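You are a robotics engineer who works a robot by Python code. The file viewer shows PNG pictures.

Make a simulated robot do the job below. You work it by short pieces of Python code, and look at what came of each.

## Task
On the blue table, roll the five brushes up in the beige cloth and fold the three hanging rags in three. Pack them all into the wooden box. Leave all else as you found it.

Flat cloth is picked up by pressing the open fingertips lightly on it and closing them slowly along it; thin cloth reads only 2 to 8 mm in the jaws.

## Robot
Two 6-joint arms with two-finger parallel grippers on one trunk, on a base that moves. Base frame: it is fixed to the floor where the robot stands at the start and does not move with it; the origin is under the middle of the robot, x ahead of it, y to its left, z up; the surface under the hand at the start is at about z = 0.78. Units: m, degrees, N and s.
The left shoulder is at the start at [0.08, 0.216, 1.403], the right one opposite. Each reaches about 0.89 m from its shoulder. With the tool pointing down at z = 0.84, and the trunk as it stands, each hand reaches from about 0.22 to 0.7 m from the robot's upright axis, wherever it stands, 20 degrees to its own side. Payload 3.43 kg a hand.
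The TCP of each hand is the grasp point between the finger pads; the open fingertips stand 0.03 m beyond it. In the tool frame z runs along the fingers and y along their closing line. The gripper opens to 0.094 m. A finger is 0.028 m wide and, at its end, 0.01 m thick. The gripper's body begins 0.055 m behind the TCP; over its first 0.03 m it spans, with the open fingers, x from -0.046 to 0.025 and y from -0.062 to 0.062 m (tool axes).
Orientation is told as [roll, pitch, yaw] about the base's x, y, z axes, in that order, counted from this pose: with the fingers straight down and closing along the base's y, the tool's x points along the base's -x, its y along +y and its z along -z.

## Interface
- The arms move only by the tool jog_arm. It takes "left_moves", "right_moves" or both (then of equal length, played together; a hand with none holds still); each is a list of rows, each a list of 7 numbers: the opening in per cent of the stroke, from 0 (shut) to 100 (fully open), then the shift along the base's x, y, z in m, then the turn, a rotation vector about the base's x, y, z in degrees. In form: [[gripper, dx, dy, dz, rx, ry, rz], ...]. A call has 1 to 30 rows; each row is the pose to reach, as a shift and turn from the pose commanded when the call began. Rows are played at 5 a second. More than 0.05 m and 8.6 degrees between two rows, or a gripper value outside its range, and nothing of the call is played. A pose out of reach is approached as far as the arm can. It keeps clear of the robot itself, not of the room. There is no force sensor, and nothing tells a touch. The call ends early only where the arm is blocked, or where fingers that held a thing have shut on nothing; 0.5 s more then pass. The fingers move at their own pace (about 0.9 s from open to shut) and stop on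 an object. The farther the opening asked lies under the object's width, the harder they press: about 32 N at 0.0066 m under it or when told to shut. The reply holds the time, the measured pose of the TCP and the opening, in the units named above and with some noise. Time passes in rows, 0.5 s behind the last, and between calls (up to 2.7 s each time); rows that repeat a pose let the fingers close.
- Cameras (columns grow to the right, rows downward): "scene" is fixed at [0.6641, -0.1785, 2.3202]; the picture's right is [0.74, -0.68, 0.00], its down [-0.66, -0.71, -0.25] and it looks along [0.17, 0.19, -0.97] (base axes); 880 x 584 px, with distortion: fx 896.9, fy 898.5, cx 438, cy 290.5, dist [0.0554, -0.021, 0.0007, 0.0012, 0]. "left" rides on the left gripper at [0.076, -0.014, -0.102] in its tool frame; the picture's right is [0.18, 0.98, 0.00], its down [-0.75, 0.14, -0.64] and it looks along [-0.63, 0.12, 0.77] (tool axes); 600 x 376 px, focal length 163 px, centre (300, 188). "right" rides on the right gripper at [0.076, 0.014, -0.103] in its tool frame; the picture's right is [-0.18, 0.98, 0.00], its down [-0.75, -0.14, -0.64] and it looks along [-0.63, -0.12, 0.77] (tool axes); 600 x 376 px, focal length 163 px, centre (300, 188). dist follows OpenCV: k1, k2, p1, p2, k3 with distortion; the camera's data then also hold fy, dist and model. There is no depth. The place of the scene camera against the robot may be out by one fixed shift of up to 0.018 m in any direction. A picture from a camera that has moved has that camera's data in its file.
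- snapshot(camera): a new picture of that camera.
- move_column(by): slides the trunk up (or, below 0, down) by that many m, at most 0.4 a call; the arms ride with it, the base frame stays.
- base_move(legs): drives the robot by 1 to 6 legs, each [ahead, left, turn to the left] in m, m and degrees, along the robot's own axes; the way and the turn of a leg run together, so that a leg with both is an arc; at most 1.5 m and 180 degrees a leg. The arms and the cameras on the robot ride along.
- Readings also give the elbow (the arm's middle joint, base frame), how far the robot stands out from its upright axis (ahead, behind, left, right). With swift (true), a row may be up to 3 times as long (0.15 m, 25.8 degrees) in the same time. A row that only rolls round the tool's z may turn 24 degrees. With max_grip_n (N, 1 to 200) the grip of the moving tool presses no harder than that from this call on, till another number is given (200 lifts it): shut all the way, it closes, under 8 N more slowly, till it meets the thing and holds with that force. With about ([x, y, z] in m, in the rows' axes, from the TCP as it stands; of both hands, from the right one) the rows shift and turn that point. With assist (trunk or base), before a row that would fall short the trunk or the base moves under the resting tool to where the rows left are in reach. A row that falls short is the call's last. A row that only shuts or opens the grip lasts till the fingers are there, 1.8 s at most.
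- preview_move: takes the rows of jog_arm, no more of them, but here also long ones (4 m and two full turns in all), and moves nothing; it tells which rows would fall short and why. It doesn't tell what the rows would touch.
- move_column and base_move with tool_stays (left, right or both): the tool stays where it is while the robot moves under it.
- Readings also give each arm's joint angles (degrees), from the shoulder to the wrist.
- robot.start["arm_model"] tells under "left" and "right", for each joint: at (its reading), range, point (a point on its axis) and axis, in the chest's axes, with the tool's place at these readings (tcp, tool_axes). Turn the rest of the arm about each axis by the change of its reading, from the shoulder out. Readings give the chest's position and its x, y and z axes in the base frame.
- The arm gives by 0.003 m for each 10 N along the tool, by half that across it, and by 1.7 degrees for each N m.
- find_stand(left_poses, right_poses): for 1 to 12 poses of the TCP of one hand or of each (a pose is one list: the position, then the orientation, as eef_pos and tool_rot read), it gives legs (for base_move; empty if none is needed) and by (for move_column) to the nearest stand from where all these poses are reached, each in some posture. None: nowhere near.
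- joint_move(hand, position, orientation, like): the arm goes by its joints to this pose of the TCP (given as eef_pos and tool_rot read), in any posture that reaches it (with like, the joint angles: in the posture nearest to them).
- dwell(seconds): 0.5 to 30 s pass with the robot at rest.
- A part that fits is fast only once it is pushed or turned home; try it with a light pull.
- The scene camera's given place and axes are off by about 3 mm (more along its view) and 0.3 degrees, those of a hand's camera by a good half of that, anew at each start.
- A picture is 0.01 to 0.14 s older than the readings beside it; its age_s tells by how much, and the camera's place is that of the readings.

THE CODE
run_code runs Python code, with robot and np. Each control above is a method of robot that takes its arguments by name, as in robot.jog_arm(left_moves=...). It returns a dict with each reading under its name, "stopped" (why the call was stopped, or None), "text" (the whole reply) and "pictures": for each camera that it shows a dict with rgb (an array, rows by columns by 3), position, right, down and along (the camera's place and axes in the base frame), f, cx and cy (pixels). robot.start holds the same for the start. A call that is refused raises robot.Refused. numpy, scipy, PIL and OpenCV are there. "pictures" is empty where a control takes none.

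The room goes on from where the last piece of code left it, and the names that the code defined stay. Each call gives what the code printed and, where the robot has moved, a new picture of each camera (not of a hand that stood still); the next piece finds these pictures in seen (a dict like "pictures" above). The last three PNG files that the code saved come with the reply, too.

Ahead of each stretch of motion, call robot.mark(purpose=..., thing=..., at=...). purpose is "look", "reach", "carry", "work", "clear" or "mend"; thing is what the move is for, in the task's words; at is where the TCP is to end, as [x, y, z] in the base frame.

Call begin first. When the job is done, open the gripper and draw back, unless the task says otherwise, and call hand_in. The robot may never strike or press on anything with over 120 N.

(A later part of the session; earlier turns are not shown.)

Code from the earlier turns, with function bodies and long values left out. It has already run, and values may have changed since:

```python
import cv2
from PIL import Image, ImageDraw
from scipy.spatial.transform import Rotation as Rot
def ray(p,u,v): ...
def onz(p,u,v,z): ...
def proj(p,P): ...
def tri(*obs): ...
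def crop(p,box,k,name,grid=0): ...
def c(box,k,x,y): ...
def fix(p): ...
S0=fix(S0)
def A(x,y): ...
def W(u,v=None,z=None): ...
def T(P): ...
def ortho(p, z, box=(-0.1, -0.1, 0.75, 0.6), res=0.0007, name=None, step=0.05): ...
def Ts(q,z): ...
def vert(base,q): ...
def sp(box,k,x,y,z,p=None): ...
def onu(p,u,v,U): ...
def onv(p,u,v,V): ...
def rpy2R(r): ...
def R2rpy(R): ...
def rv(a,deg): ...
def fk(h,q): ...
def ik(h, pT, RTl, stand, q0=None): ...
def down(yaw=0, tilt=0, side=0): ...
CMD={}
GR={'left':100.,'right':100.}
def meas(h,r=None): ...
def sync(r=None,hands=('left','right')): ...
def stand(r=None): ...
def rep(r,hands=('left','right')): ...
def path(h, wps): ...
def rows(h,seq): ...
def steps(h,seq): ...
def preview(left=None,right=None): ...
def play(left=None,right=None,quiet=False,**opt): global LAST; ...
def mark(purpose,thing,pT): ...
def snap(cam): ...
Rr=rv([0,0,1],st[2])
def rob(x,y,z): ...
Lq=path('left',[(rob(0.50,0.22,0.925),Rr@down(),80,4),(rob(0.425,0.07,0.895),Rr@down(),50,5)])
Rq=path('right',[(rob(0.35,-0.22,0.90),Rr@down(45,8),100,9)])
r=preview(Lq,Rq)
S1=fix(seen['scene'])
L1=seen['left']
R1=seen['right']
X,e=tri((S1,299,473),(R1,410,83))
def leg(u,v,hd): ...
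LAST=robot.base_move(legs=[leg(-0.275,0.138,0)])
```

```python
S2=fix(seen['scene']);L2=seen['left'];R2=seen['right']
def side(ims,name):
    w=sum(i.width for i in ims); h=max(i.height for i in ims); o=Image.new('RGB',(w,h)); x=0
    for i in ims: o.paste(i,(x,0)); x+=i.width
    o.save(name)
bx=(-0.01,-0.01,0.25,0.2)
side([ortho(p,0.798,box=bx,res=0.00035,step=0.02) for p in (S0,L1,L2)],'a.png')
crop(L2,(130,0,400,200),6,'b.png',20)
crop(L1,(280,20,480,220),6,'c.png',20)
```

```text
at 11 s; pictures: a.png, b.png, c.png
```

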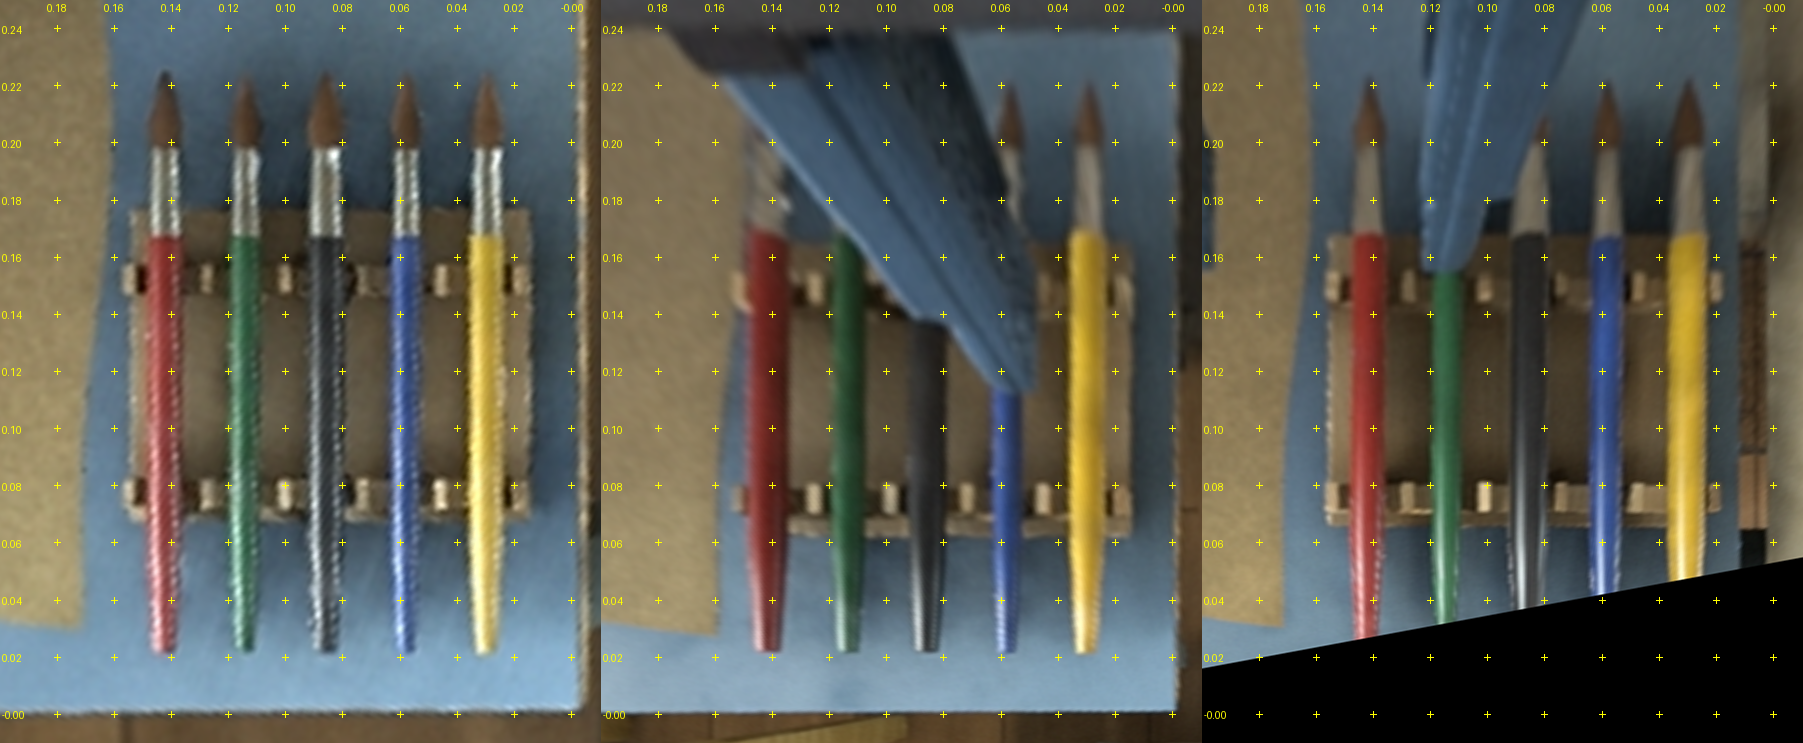

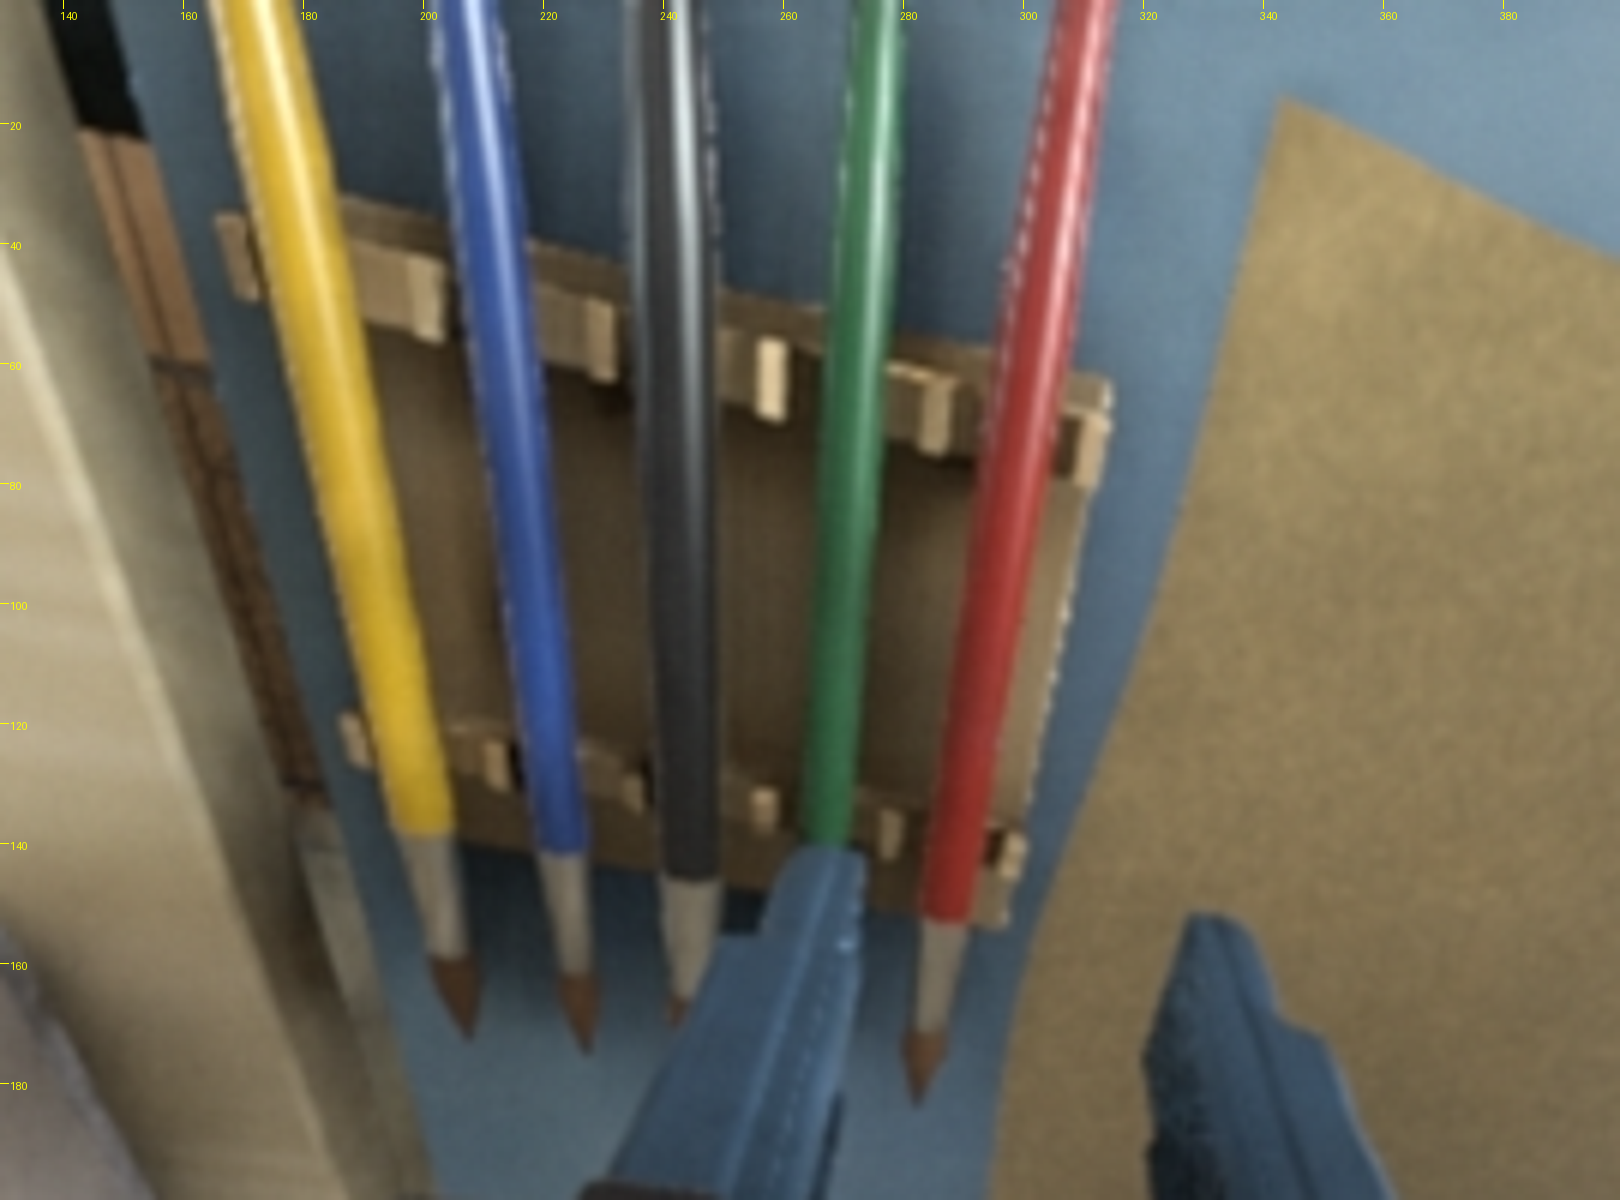

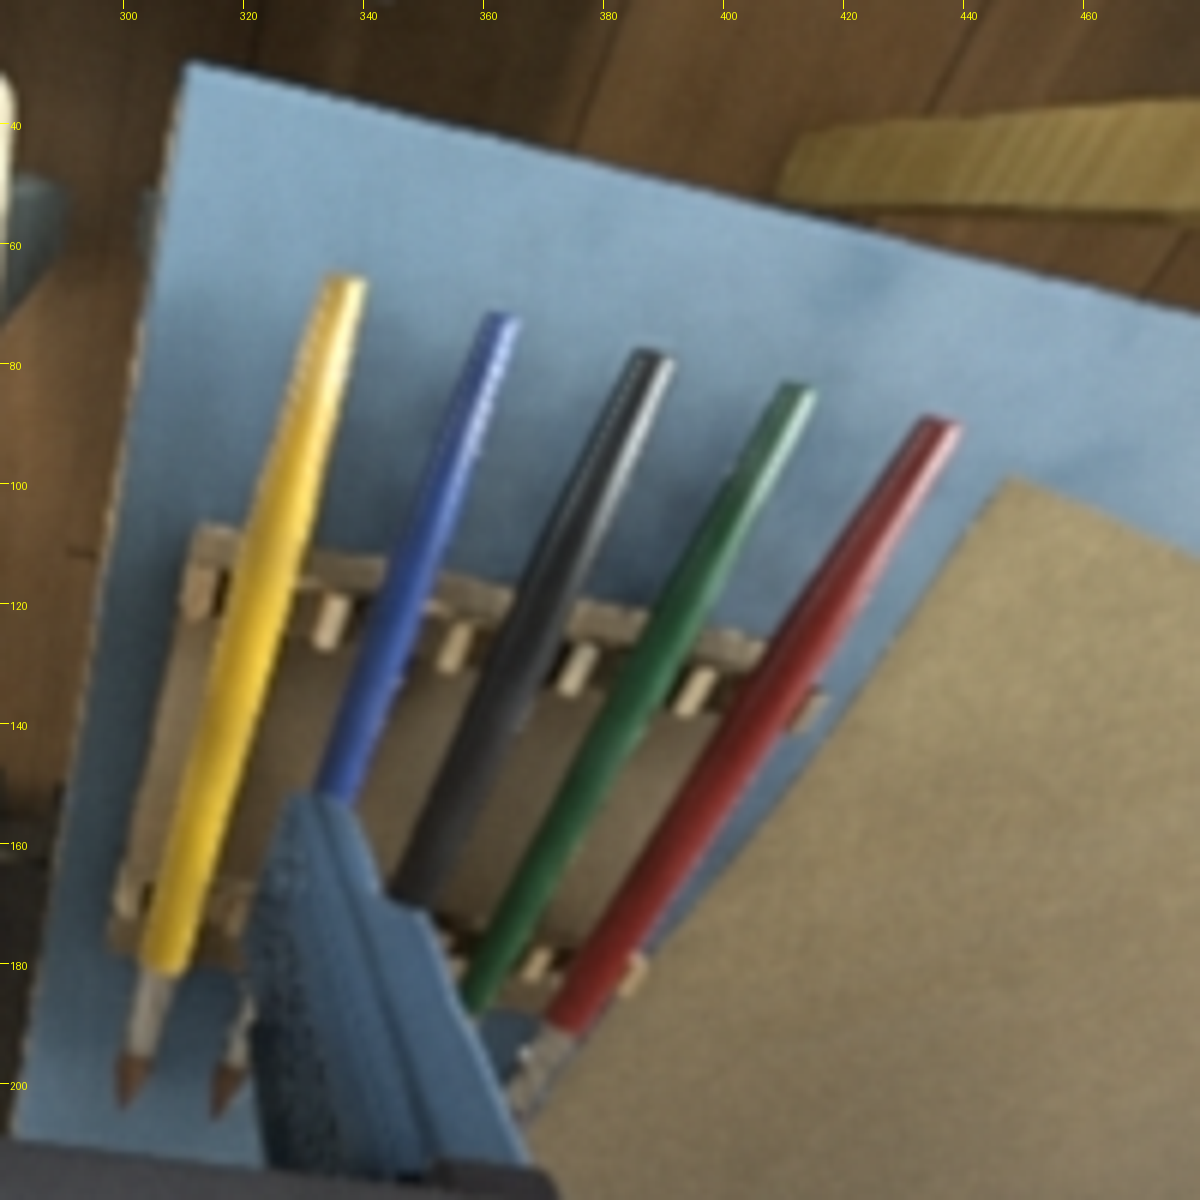

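```python
def t2(a,b): 
    X,e=tri((L2,*c((130,0),6,*a)),(L1,*c((280,20),6,*b))); return T(X),e
print('cloth corner',t2((1283,96),(1008,475)))
print('yellow ferrule',t2((423,834),(163,972)))
print('red ferrule',t2((945,921),(568,1031)))
print('yellow tip',t2((471,1042),(124,1112)))
print('peg',t2((771,380),(578,670)))
print('rack corner',t2((1110,378),(770,645)))
# finger check in hand camera
def toolpts(p,h,r,pts):
    P,R=meas(h,r); return proj(p,W(P+np.array(pts)@R.T))
w=0.0472/2
print(toolpts(L2,'left',LAST,[[0.014,-w,0.03],[0.014,w,0.03],[-0.014,-w,0.03],[-0.014,w,0.03]]))
print(c((130,0),6,862,850),c((130,0),6,1190,915))
```

```text
cloth corner (array([0.0283, 0.1748, 0.7798]), [0.0004, 0.0004])
yellow ferrule (array([0.1674, 0.0302, 0.7994]), [0.0003, 0.0003])
red ferrule (array([0.1669, 0.1419, 0.8003]), [0.0002, 0.0002])
yellow tip (array([0.2229, 0.03  , 0.7974]), [0.0002, 0.0002])
peg (array([0.0765, 0.1006, 0.7949]), [0.0, 0.0])
rack corner (array([0.0688, 0.1572, 0.7678]), [0.002, 0.002])
[[276.4753 141.3769]
 [329.0416 150.5469]
 [273.7981 168.288 ]
 [320.8031 175.5577]]
(273.16666666666663, 141.16666666666666) (327.83333333333337, 152.0)
at 11 s; pictures: none, as the robot has not moved
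```

```python
from scipy.interpolate import PchipInterpolator, CubicHermiteSpline
def flow(h,wps,start=None,ease=True):
    # smooth path through wps (pos,R,grip,nrows)
    p,R=CMD[h] if start is None else start[:2]; g=GR[h] if start is None else start[2]
    R0=R; ts=[0]; X=[np.r_[p,0,0,0,g]]
    for (p1,R1,g1,n) in wps:
        p=p if p1 is None else np.array(p1,float); R=R if R1 is None else R1; g=g if g1 is None else g1
        w=Rot.from_matrix(R@R0.T).as_rotvec(); a=np.linalg.norm(w)
        if a>1e-6:
            w2=w-w/a*2*np.pi
            if np.linalg.norm(w2-X[-1][3:6])<np.linalg.norm(w-X[-1][3:6]): w=w2
        ts.append(ts[-1]+n); X.append(np.r_[p,w,g])
    X=np.array(X); ts=np.array(ts,float)
    D=PchipInterpolator(ts,X).derivative()(ts)
    if ease:
        D[0,:3]=0.5*(X[1,:3]-X[0,:3])/(ts[1]-ts[0]); D[-1,:3]=0.3*(X[-1,:3]-X[-2,:3])/(ts[-1]-ts[-2])
    f=CubicHermiteSpline(ts,X,D)
    return [(x[:3],Rot.from_rotvec(x[3:6]).as_matrix()@R0,float(x[6])) for x in f(np.arange(1,ts[-1]+1))]
def pc(w): return w/0.094*100
def grip(h,g,n=1): return [(CMD[h][0],CMD[h][1],g)]*n
BV=dict(red=0.1418,green=0.1137,black=0.0856,blue=0.058,yellow=0.030)
tg=[0.122,BV['red']+0.0007,0.8228]
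mark('reach','red brush',tg)
q=flow('left',[([0.122,tg[1],0.85],down(),pc(0.0185),4),(tg,None,None,3)])
q+=[(q[-1][0],q[-1][1],0)]
r=play(q,max_grip_n=10)
```

```text
t 14.1 stopped None
  left [0.1221 0.1427 0.8223] err mm [ 0.1  0.2 -0.5] deg [ 0.1 -0.1 -0.2] w 0.0109 q [-25.5, 1.5, 0.0, 92.6, -0.1, -94.0, 25.6]
at 14 s; pictures: scene, left
```

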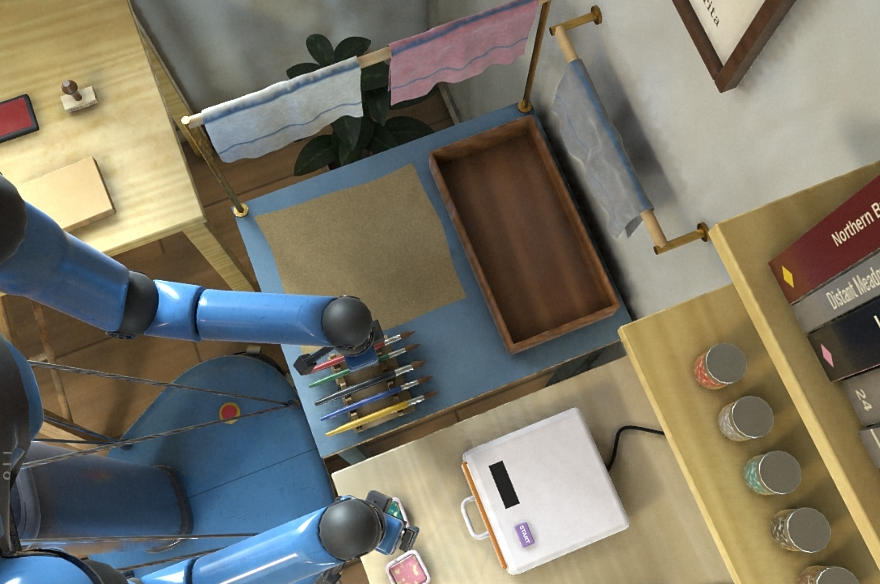

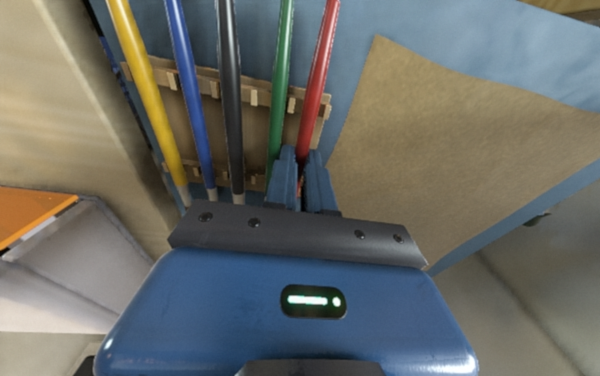

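```python
tg=[0.188,0.305,0.8138]
mark('carry','red brush',tg)
q=flow('left',[([0.123,0.146,0.85],down(4),0,2),([0.18,0.285,0.85],down(78),0,10),([0.188,0.305,0.83],down(90),0,3),(tg,None,0,2)])
print(steps('left',q))
r=play(q)
mark('clear','red brush',[0.188,0.305,0.84])
r=play(grip('left',pc(0.0185),1)+path('left',[(None,None,pc(0.0185),1),([0.188,0.305,0.845],None,pc(0.0185),3)])[1:] if False else [(CMD['left'][0],CMD['left'][1],pc(0.0185))]+[(CMD['left'][0]+[0,0,dz],CMD['left'][1],pc(0.0185)) for dz in (0.006,0.018,0.03)])
```

```text
(np.float64(0.01970210589794317), np.float64(9.205655801363129))
Traceback (most recent call last):
  File "code17", line 6, in <module>
    r=play(q)
  File "code10", line 41, in play
    r=robot.jog_arm(**kw,**opt); LAST=r
Refused: row 7 steps farther than a row can; nothing moved
at 14 s; pictures: scene
```

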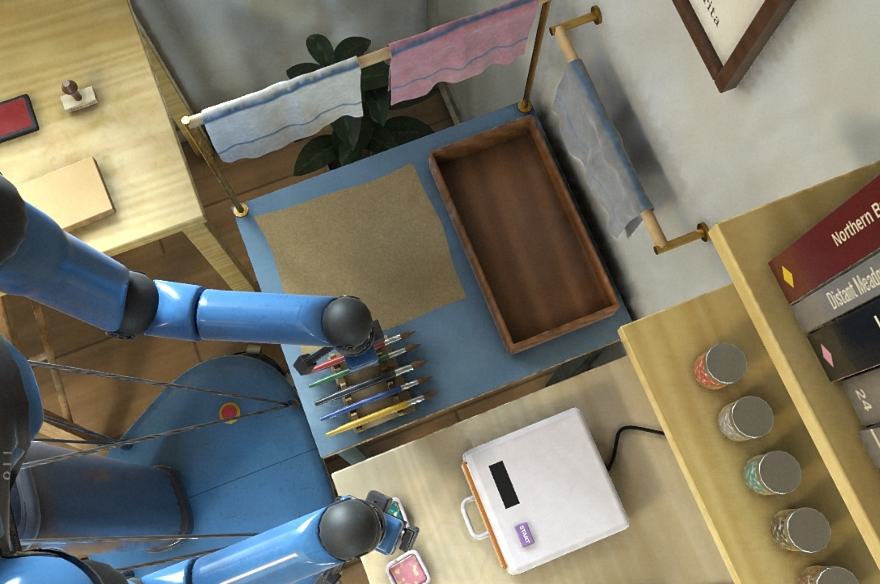

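```python
tg=[0.188,0.305,0.8138]
mark('carry','red brush',tg)
q=flow('left',[([0.123,0.146,0.85],down(6),0,2),([0.18,0.285,0.85],down(76),0,10),([0.188,0.305,0.83],down(90),0,3),(tg,None,0,2)])
print(steps('left',q))
r=play(q)
mark('clear','red brush',[0.188,0.305,0.844])
p,R=CMD['left']
r=play([(p+[0,0,dz],R,pc(0.0185)) for dz in (0,0.006,0.018,0.03)])
```

```text
(np.float64(0.01970210589794317), np.float64(8.214299858557299))
t 17.8 stopped None
  left [0.1882 0.3049 0.8139] err mm [ 0.2 -0.1  0.1] deg [-0.2 -0.2  0. ] w 0.0109 q [0.8, 6.4, 0.0, 85.2, 0.2, -91.4, 89.4]
t 19.4 stopped None
  left [0.1879 0.3052 0.844 ] err mm [-0.1  0.2  0.2] deg [-0.2 -0.2  0. ] w 0.0179 q [0.9, 6.1, 0.0, 90.9, 0.2, -96.8, 89.4]
at 19 s; pictures: scene, left
```

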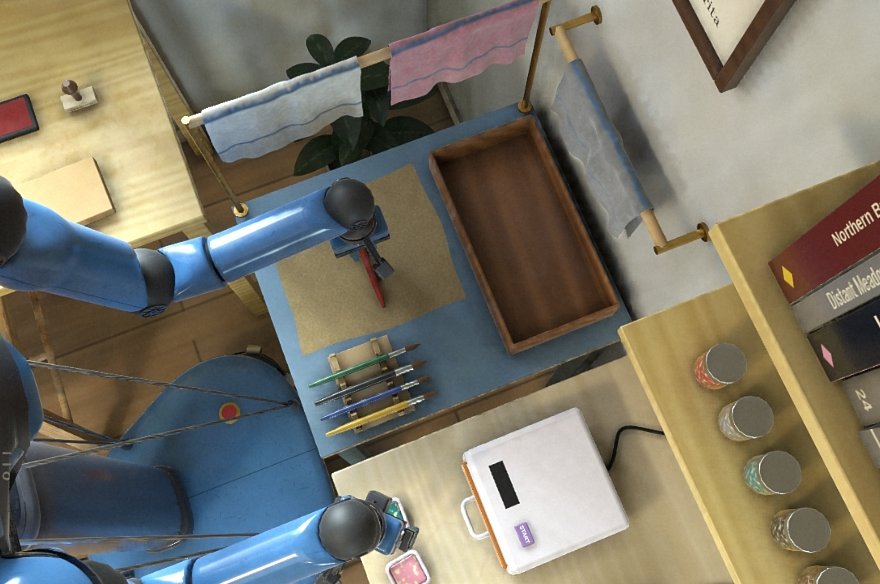

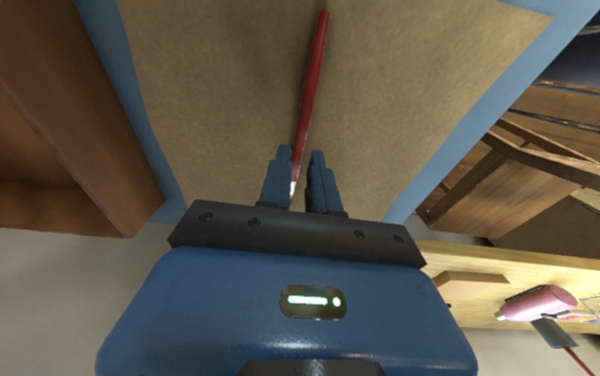

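```python
def fetch(n,du=0.0215,u=0.188,z=0.8138):
    tg=[0.122,BV[n]+0.0007,0.8228]
    mark('reach',n+' brush',tg)
    p0=CMD['left'][0]
    q=flow('left',[([0.13,tg[1]+0.02,0.858],down(10),pc(0.0185),11),([0.122,tg[1],0.842],down(),None,3),(tg,None,None,2)])
    q+=[(q[-1][0],q[-1][1],0)]
    r=play(q,swift=bool(steps('left',q)[1]>8.55))
    w=r['left_gripper_width']; assert 0.007<w<0.015,w
    t2=[u,0.305,z]
    mark('carry',n+' brush',t2)
    q=flow('left',[([0.123,tg[1]+0.004,0.85],down(6),0,2),([u-du-0.004,0.285,0.85],down(76),0,10),([u-du-0.002,0.305,0.83],down(90),0,3),([u-du+0.001,0.305,z+0.002],None,0,2),(t2,None,0,5)])
    r=play(q,swift=bool(steps('left',q)[1]>8.55))
    mark('clear',n+' brush',[u,0.305,0.844])
    p,R=CMD['left']
    r=play([(p+[0,0,dz],R,pc(w+0.0055)) for dz in (0,0.006,0.018,0.03)])
fetch('green')
```

```text
t 23.9 stopped None
  left [0.1223 0.1142 0.8231] err mm [ 0.3 -0.2  0.3] deg [-0.  0. -0.] w 0.0094 q [-29.4, 3.7, 0.0, 90.1, 0.0, -93.8, 29.5]
t 28.8 stopped None
  left [0.1879 0.305  0.8134] err mm [-0.1 -0.  -0.4] deg [ 0.   0.1 -0.1] w 0.0094 q [0.8, 6.5, 0.0, 85.0, 0.0, -91.6, 89.4]
t 30.3 stopped None
  left [0.1876 0.3053 0.844 ] err mm [-0.4  0.3  0.2] deg [ 0.   0.1 -0.1] w 0.0152 q [0.8, 6.2, 0.0, 90.8, 0.0, -97.1, 89.3]
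at 30 s; pictures: scene
```

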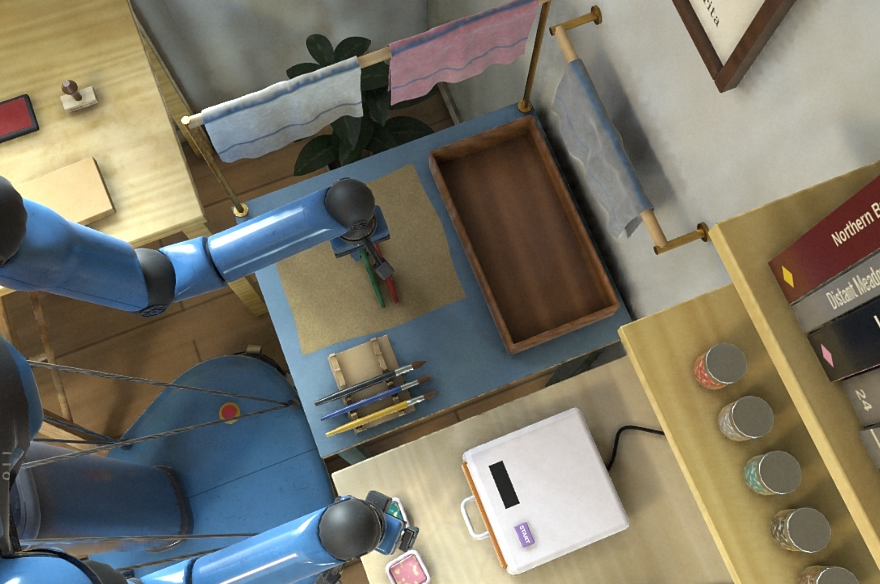

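```python
Lp=snap('left'); Sp=snap('scene')
bx=(0.0,0.14,0.36,0.47)
side([ortho(p,0.7875,box=bx,res=0.0005,step=0.02) for p in (S0,Sp,Lp)],'a.png')
```

```text
at 30 s; pictures: a.png
```

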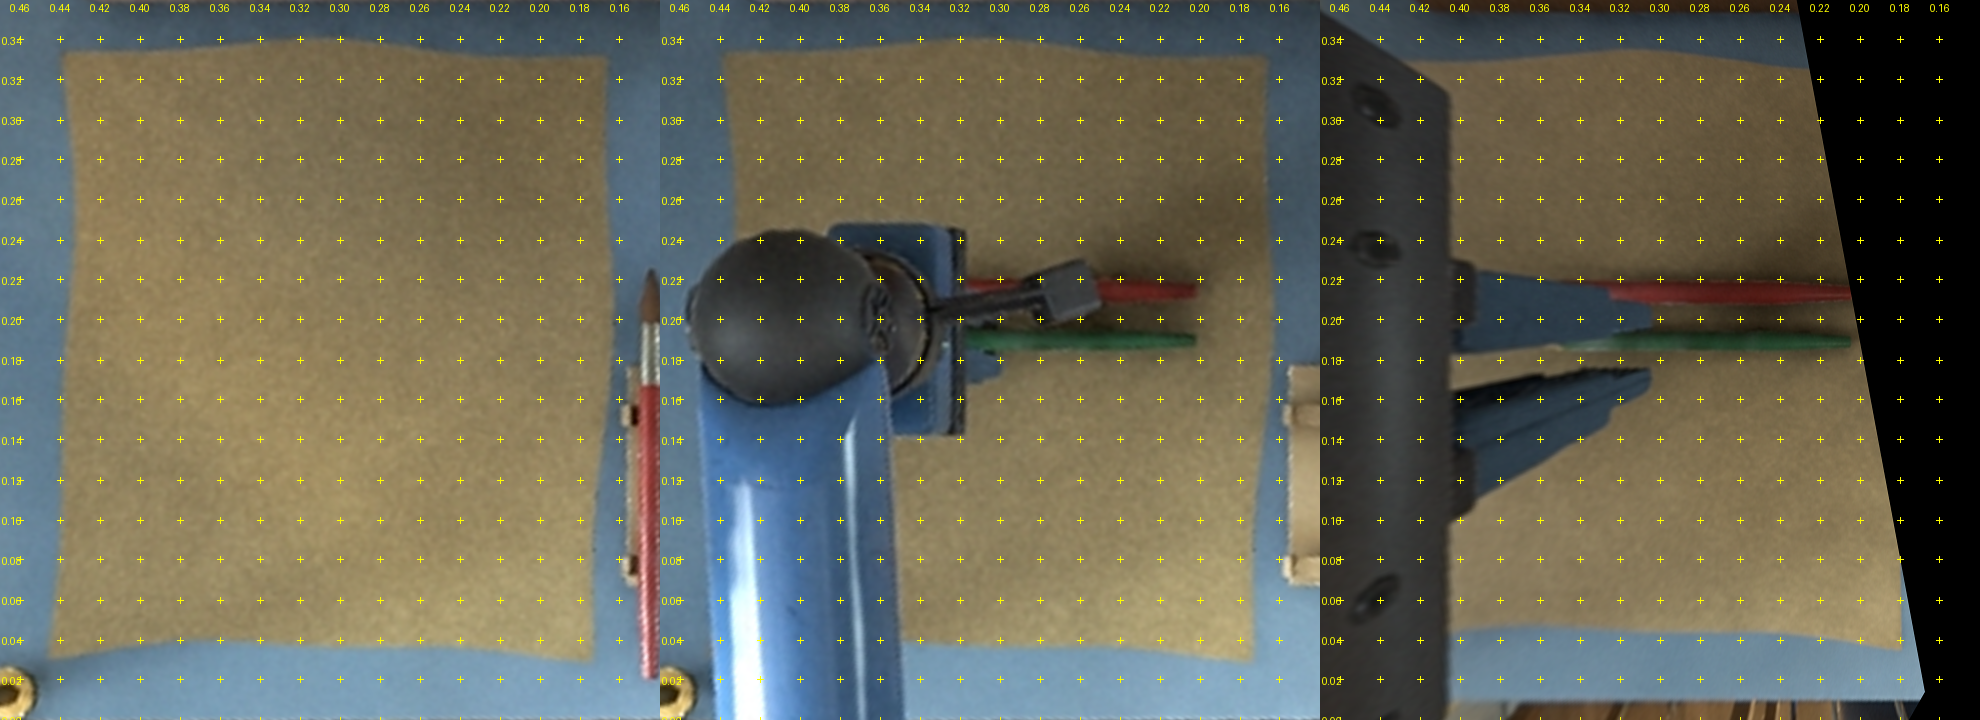

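```python
fetch('black',du=0.023,z=0.814)
fetch('blue',du=0.023,z=0.8136)
Lp=snap('left'); Sp=snap('scene')
side([ortho(p,0.7875,box=bx,res=0.0005,step=0.02) for p in (Sp,Lp)],'a.png')
```

```text
t 34.3 stopped None
  left [0.1219 0.0862 0.8227] err mm [-0.1 -0.1 -0.1] deg [ 0.1  0.1 -0.1] w 0.0125 q [-32.9, 6.0, 0.0, 87.2, 0.0, -93.3, 33.0]
t 39.0 stopped None
  left [0.188  0.3046 0.8136] err mm [-0.  -0.4 -0.4] deg [ 0.1 -0.  -0. ] w 0.0125 q [0.6, 6.4, 0.0, 85.1, -0.1, -91.5, 89.6]
t 40.7 stopped None
  left [0.1878 0.3048 0.844 ] err mm [-0.2 -0.2  0. ] deg [ 0.1 -0.1 -0. ] w 0.0183 q [0.7, 6.2, 0.0, 90.9, -0.1, -97.0, 89.5]
t 45.1 stopped None
  left [0.1222 0.0581 0.823 ] err mm [ 0.2 -0.6  0.2] deg [0.2 0.  0.1] w 0.009 q [-36.2, 8.7, 0.0, 83.9, -0.2, -92.7, 36.5]
t 49.9 stopped None
  left [0.1884 0.305  0.8133] err mm [ 0.4 -0.  -0.3] deg [ 0.  -0.1  0.1] w 0.009 q [0.7, 6.5, 0.0, 85.0, 0.0, -91.4, 89.5]
t 51.7 stopped None
  left [0.1877 0.3044 0.8433] err mm [-0.3 -0.6 -0.3] deg [ 0.  -0.1  0.1] w 0.0148 q [0.7, 6.1, 0.0, 90.8, 0.0, -96.8, 89.6]
at 52 s; pictures: scene, a.png
```

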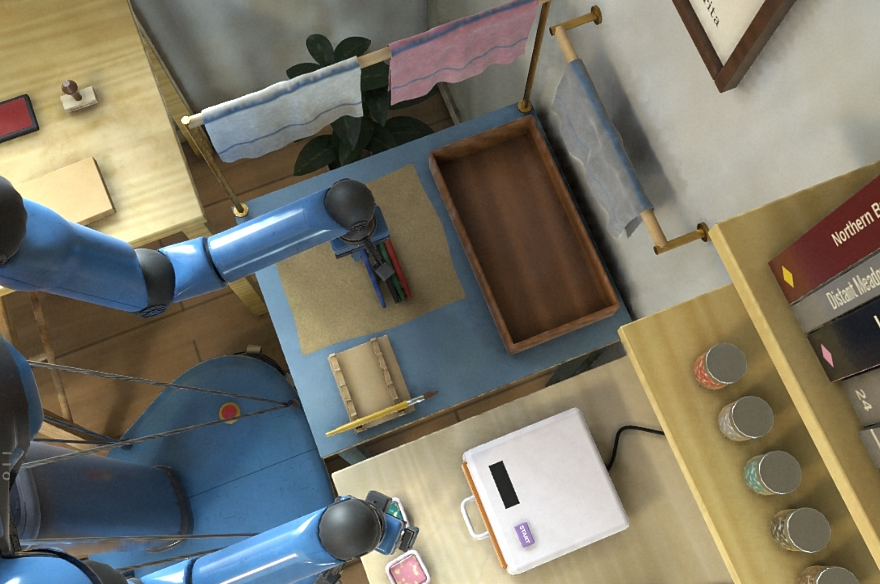

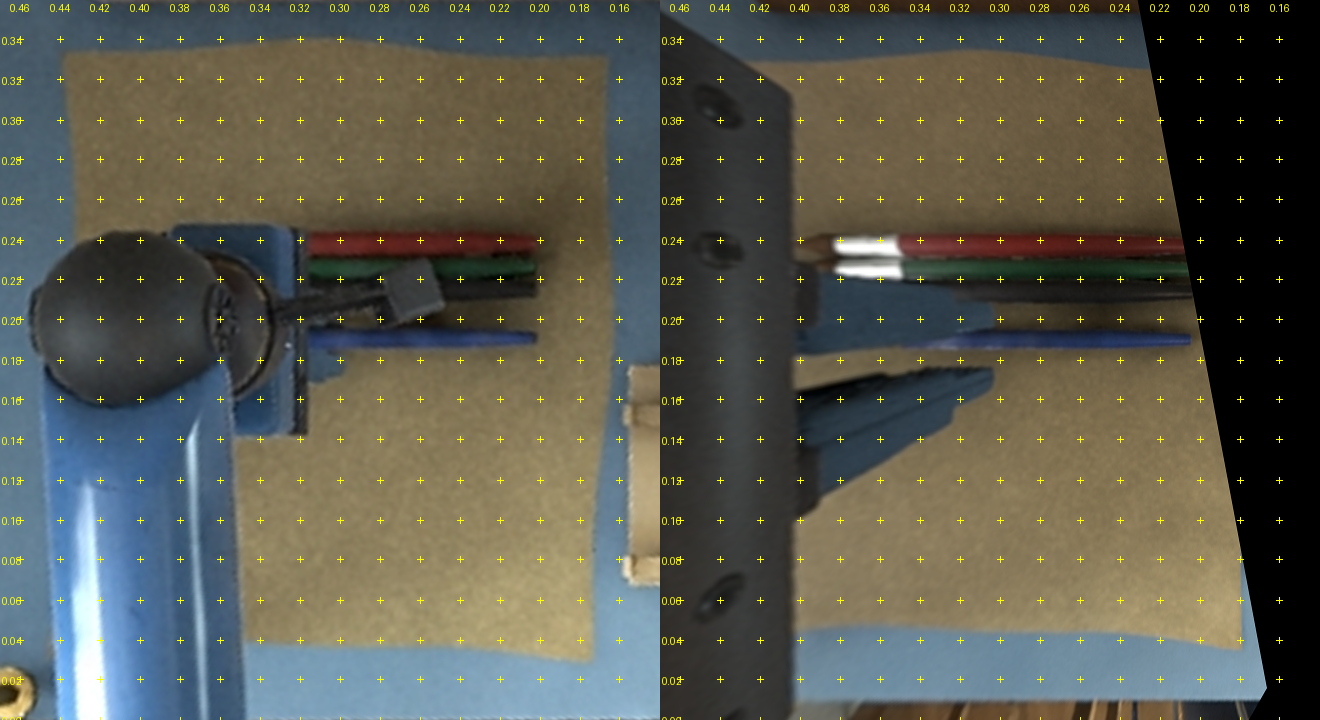

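```python
n='yellow'
tg=[0.122,BV[n]+0.0004,0.8245]
mark('reach',n+' brush',tg)
q=flow('left',[([0.13,tg[1]+0.02,0.858],down(10),pc(0.021),11),([0.122,tg[1],0.842],down(),None,3),(tg,None,None,2)])
q+=[(q[-1][0],q[-1][1],0)]
r=play(q,swift=bool(steps('left',q)[1]>8.55))
w=r['left_gripper_width']; assert 0.007<w<0.015,w
z=0.8155
t2=[0.2215,0.305,0.8255]
mark('carry',n+' brush',t2)
q=flow('left',[([0.123,tg[1]+0.004,0.852],down(6),0,2),([0.160,0.285,0.852],down(76),0,10),([0.163,0.305,0.83],down(90),0,3),([0.167,0.305,z+0.001],None,0,2),([0.1825,0.305,z],None,0,4),([0.186,0.305,0.833],None,0,2),([0.218,0.305,0.835],None,0,3),(t2,None,0,3)])
r=play(q,swift=bool(steps('left',q)[1]>8.55))
Lp=snap('left'); Sp=snap('scene')
side([ortho(p,0.7875,box=bx,res=0.0005,step=0.02) for p in (Sp,Lp)],'a.png')
crop(Lp,(220,0,400,200),5,'b.png',20)
```

```text
t 56.0 stopped None
  left [0.1223 0.0301 0.8239] err mm [ 0.3 -0.3 -0.6] deg [0.2 0.1 0.1] w 0.0105 q [-39.3, 11.6, 0.0, 80.2, -0.1, -92.1, 39.6]
t 62.1 stopped None
  left [0.2221 0.3048 0.8256] err mm [ 0.6 -0.2  0.1] deg [-0.1  0.2 -0.1] w 0.0105 q [0.7, 12.0, 0.0, 80.0, 0.1, -92.2, 89.4]
at 62 s; pictures: scene, left, a.png, b.png
```

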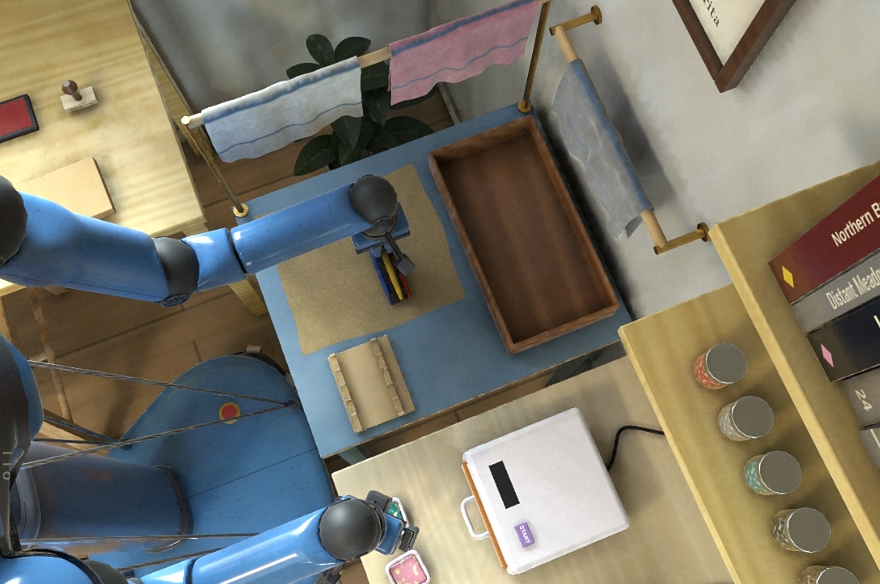

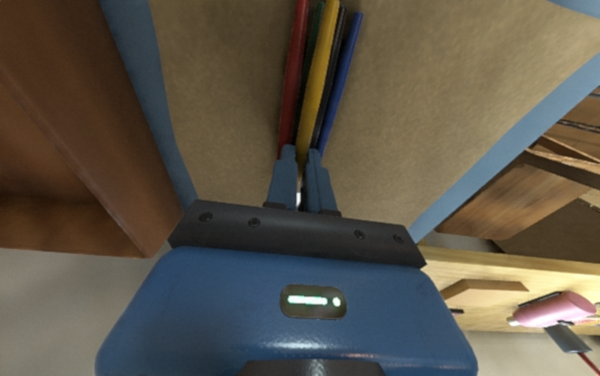

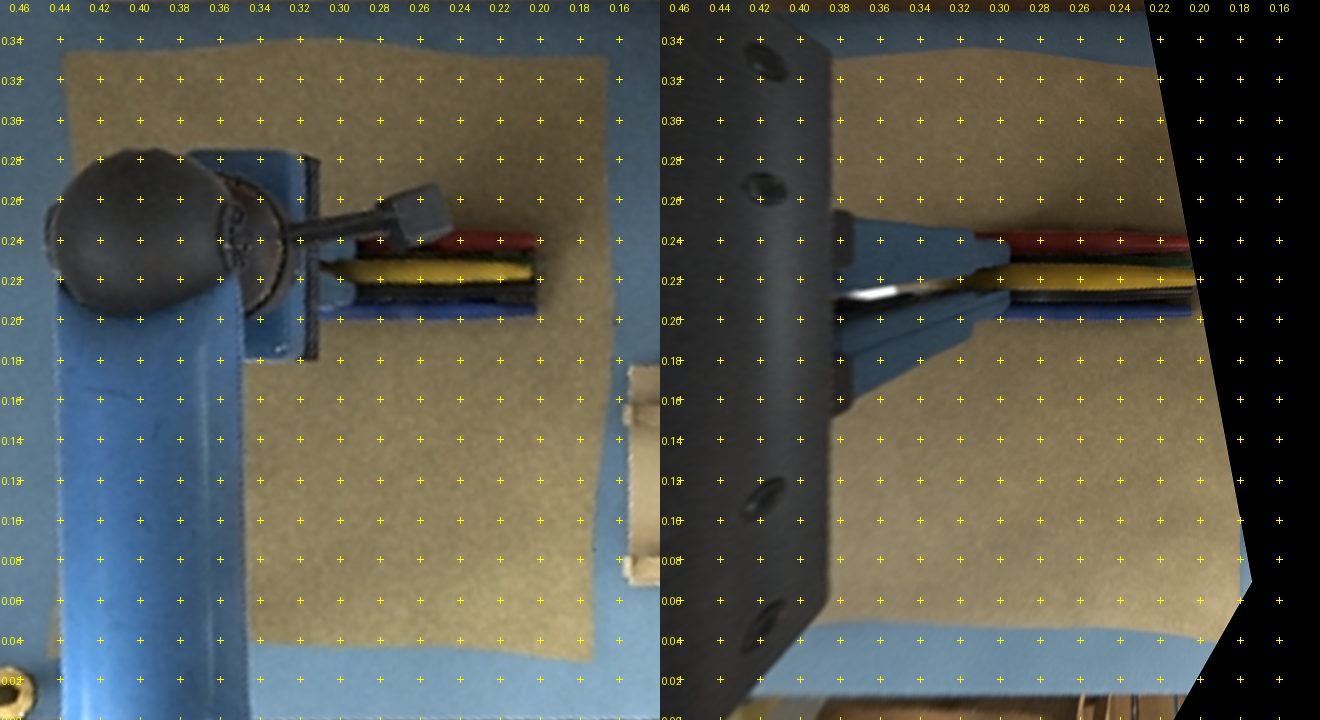

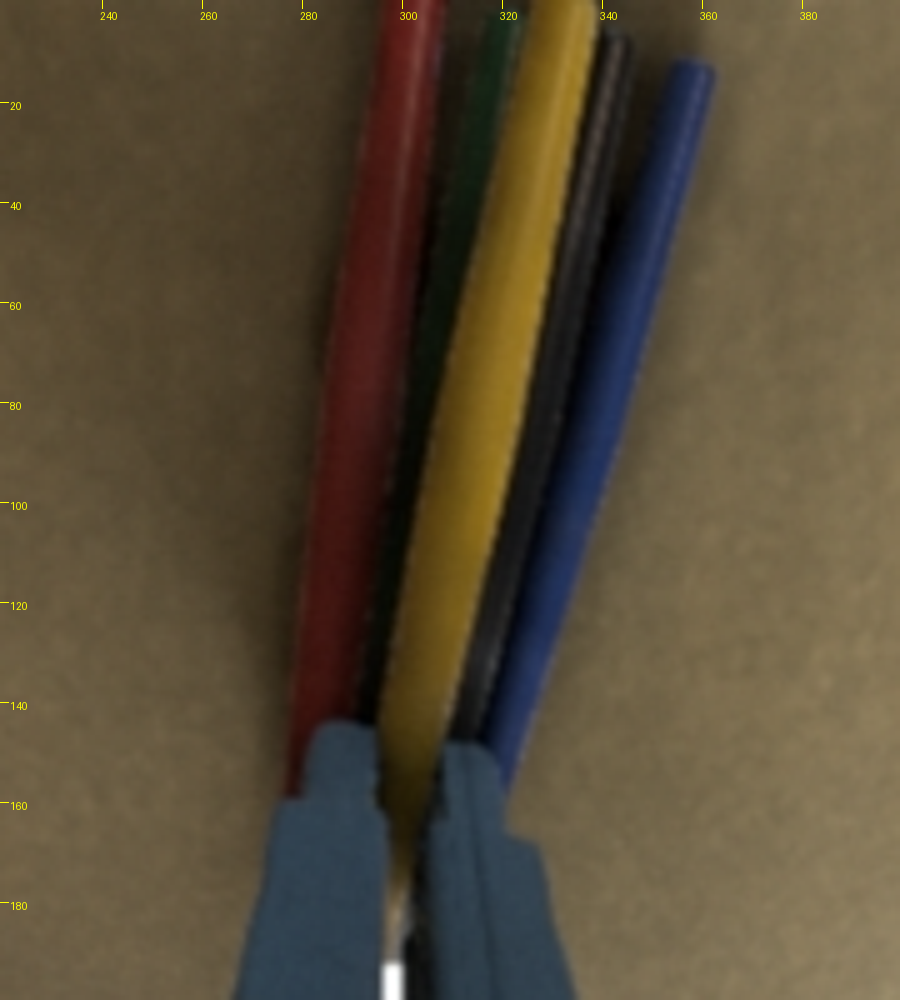

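```python
P,R=meas('left')
def toolplane(p,x0,name,P,R,res=0.00015):
    ys=np.arange(-0.07,0.07,res); zs=np.arange(0.04,-0.07,-res)
    Z,Y=np.meshgrid(zs,ys,indexing='ij'); Q=W(P+np.stack([np.full_like(Z,x0),Y,Z],-1)@R.T)
    q=proj(p,Q).astype(np.float32); im=Image.fromarray(cv2.remap(p['rgb'],q[...,0],q[...,1],cv2.INTER_CUBIC)); d=ImageDraw.Draw(im)
    for y in np.arange(-0.06,0.07,0.01):
        d.text(((y+0.07)/res,2),'%.2f'%y,fill='yellow')
        for z in np.arange(0.03,-0.07,-0.01):
            a,b=(y+0.07)/res,(0.04-z)/res; d.line([(a-3,b),(a+3,b)],fill='yellow'); d.line([(a,b-3),(a,b+3)],fill='yellow'); d.text((2,b),'%.2f'%z,fill='yellow')
    im.save(name); return im
toolplane(Lp,0.014,'a.png',P,R)
side([ortho(p,z,box=(0.3,0.0,0.6,0.47),res=0.0006,step=0.02) for p,z in ((S0,0.845),(Lp,0.845),(Lp,0.78))],'b.png')
```

```text
at 62 s; pictures: a.png
```

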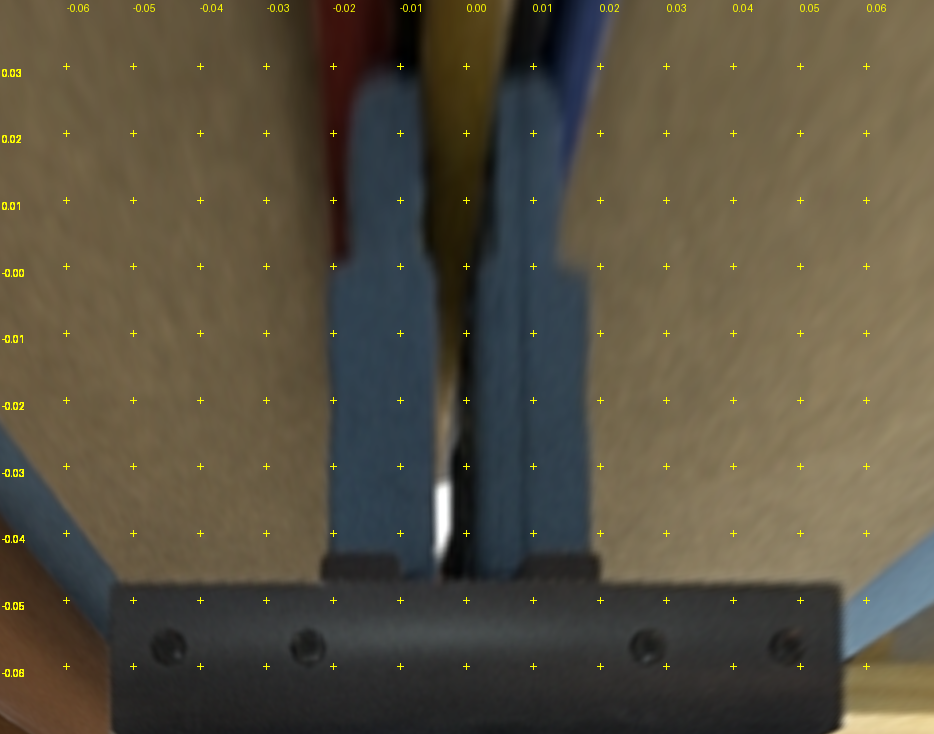

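```python
st=stand(); print(st)
for cz in (1.22,1.24,1.26):
    s_=st[:3]+(cz,); print(cz)
    for h,v in (('left',0.39),('right',0.215)):
        for u,z,t in ((0.326,0.809,0),(0.30,0.86,5),(0.25,0.875,15),(0.19,0.83,30)):
            print(' ',h,u,z,t,ik(h,[u,v,z],down(90,t),s_)[:3])
    print('  wait R',ik('right',[0.27,0.15,0.85],down(75),s_)[:2],ik('right',[0.27,0.15,0.85],down(75),st)[:2],ik('left',[0.31,0.385,0.845],down(90),st)[:2],ik('left',[0.31,0.385,0.845],down(90,8),s_)[:2])
```

```text
(np.float64(-0.2884263331091949), np.float64(0.08601941855874044), np.float64(-0.21307406165874454), np.float64(1.4032))
1.22
  left 0.326 0.809 0 (array([  10.,   33.,   77.,    0., -110.,   81.]), np.float64(0.0), array([0.02 , 0.339, 0.938]))
  left 0.3 0.86 5 (array([  10.,   29.,   94.,    1., -115.,   80.]), np.float64(0.0107), array([-0.006,  0.338,  0.919]))
  left 0.25 0.875 15 (array([  13.,   18.,  113.,    4., -115.,   80.]), np.float64(0.0063), array([-0.064,  0.333,  0.887]))
  left 0.19 0.83 30 (array([ 17.,  -2., 126.,   8., -96.,  76.]), np.float64(0.0), array([-0.182,  0.309,  0.857]))
  right 0.326 0.809 0 (array([-33.,  55.,  36.,   0., -91., -57.]), np.float64(0.0), array([0.058, 0.043, 1.044]))
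  right 0.3 0.86 5 (array([ -35.,   46.,   62.,   -3., -105.,  -56.]), np.float64(0.0), array([0.026, 0.035, 0.997]))
  right 0.25 0.875 15 (array([ -41.,   35.,   85.,  -10., -108.,  -54.]), np.float64(0.0), array([-0.027,  0.025,  0.946]))
  right 0.19 0.83 30 (array([-49.,  20.,  98., -22., -97., -48.]), np.float64(0.0), array([-0.107, -0.011,  0.892]))
  wait R (array([ -30.,   38.,   77.,    0., -115.,  -45.]), np.float64(0.0)) (array([-30.,  37.,  46.,   0., -82., -45.]), np.float64(0.0)) (array([  9.,  29.,  57.,   0., -87.,  81.]), np.float64(0.0)) (array([  10.,   28.,   92.,    1., -113.,   81.]), np.float64(0.0))
1.24
  left 0.326 0.809 0 (array([  10.,   33.,   74.,    0., -107.,   81.]), np.float64(0.0), array([0.016, 0.339, 0.955]))
  left 0.3 0.86 5 (array([  10.,   28.,   92.,    1., -115.,   80.]), np.float64(0.0), array([-0.007,  0.338,  0.938]))
  left 0.25 0.875 15 (array([  13.,   17.,  111.,    3., -114.,   79.]), np.float64(0.0), array([-0.069,  0.332,  0.905]))
  left 0.19 0.83 30 (array([ 17.,  -3., 124.,   8., -92.,  76.]), np.float64(0.0), array([-0.192,  0.306,  0.876]))
  right 0.326 0.809 0 (array([-33.,  56.,  30.,   0., -86., -57.]), np.float64(0.0), array([0.061, 0.045, 1.07 ]))
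  right 0.3 0.86 5 (array([ -35.,   46.,   60.,   -3., -102.,  -56.]), np.float64(0.0), array([0.024, 0.034, 1.013]))
  right 0.25 0.875 15 (array([ -41.,   34.,   83.,  -10., -105.,  -53.]), np.float64(0.0), array([-0.031,  0.021,  0.961]))
  right 0.19 0.83 30 (array([-49.,  19.,  96., -22., -94., -46.]), np.float64(0.0), array([-0.111, -0.015,  0.909]))
  wait R (array([ -30.,   37.,   75.,    0., -112.,  -45.]), np.float64(0.0)) (array([-30.,  37.,  46.,   0., -82., -45.]), np.float64(0.0)) (array([  9.,  29.,  57.,   0., -87.,  81.]), np.float64(0.0)) (array([  10.,   27.,   90.,    1., -110.,   81.]), np.float64(0.0))
1.26
  left 0.326 0.809 0 (array([  10.,   32.,   72.,    0., -104.,   81.]), np.float64(0.0), array([0.013, 0.338, 0.973]))
  left 0.3 0.86 5 (array([  10.,   27.,   90.,    1., -112.,   80.]), np.float64(0.0), array([-0.013,  0.337,  0.954]))
  left 0.25 0.875 15 (array([  13.,   16.,  109.,    3., -110.,   79.]), np.float64(0.0), array([-0.078,  0.33 ,  0.921]))
  left 0.19 0.83 30 (array([ 17.,  -4., 121.,   8., -88.,  75.]), np.float64(0.0), array([-0.199,  0.304,  0.896]))
  right 0.326 0.809 0 (array([-33.,  60.,  19.,   0., -79., -57.]), np.float64(0.0), array([0.07 , 0.05 , 1.111]))
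  right 0.3 0.86 5 (array([-35.,  45.,  58.,  -3., -99., -55.]), np.float64(0.0), array([0.022, 0.032, 1.03 ]))
  right 0.25 0.875 15 (array([ -41.,   33.,   81.,  -10., -103.,  -53.]), np.float64(0.0), array([-0.035,  0.018,  0.976]))
  right 0.19 0.83 30 (array([-49.,  18.,  94., -22., -91., -45.]), np.float64(0.0), array([-0.114, -0.019,  0.926]))
  wait R (array([ -30.,   36.,   73.,    0., -109.,  -45.]), np.float64(0.0)) (array([-30.,  37.,  46.,   0., -82., -45.]), np.float64(0.0)) (array([  9.,  29.,  57.,   0., -87.,  81.]), np.float64(0.0)) (array([  10.,   26.,   88.,    1., -106.,   81.]), np.float64(0.0))
at 62 s; pictures: none, as the robot has not moved
```

```python
def column(z,stay='both'):
    global LAST
    LAST=robot.move_column(by=float(z-stand()[3]),tool_stays=stay) if stay else robot.move_column(by=float(z-stand()[3]))
    print(LAST['stopped'],stand()); rep(LAST); sync()
mark('clear','yellow brush',[0.222,0.305,0.85])
p,R=CMD['left']
play([(p+[0,0,dz],R,pc(0.017)) for dz in (0,0.005,0.016)],quiet=True)
mark('reach','beige cloth',[0.315,0.385,0.838])
Lq=flow('left',[([0.25,0.325,0.858],down(90,2),pc(0.025),4),([0.315,0.388,0.838],down(90,3),None,7)])
Rq=flow('right',[([0.15,0.03,0.885],down(60,4),pc(0.05),5),([0.27,0.165,0.85],down(82),pc(0.025),6)])
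r=preview(Lq,Rq)
if 'short' not in r['text']:
    play(Lq,Rq); column(1.25)
```

```text
left 11 max step [0.016 0.623]
right 11 max step [0.043 3.974]
every row is in reach
t 66.5 stopped None
  left [0.3147 0.3881 0.8383] err mm [-0.3  0.1  0.3] deg [-0.  -0.1 -0.1] w 0.0246 q [9.9, 28.4, 0.0, 57.7, 0.5, -83.0, 80.2]
  right [0.2705 0.1652 0.8497] err mm [ 0.5  0.2 -0.3] deg [-0.1  0.1 -0.1] w 0.0242 q [-31.8, 39.2, 0.0, 40.9, 0.0, -80.3, -50.3]
None (np.float64(-0.2882760308059599), np.float64(0.0861849758528784), np.float64(-0.21307406165874454), np.float64(1.2503))
t 69.3 stopped None
  left [0.3151 0.3881 0.8385] err mm [0.1 0.1 0.5] deg [-0.   0.  -0.1] w 0.0246 q [9.8, 29.8, 0.0, 83.1, 0.6, -109.9, 80.5]
  right [0.2703 0.1651 0.8502] err mm [0.3 0.1 0.2] deg [-0.1  0.1 -0.2] w 0.0242 q [-31.8, 37.8, 0.0, 71.3, 0.0, -109.2, -50.2]
at 69 s; pictures: scene, right, left
```

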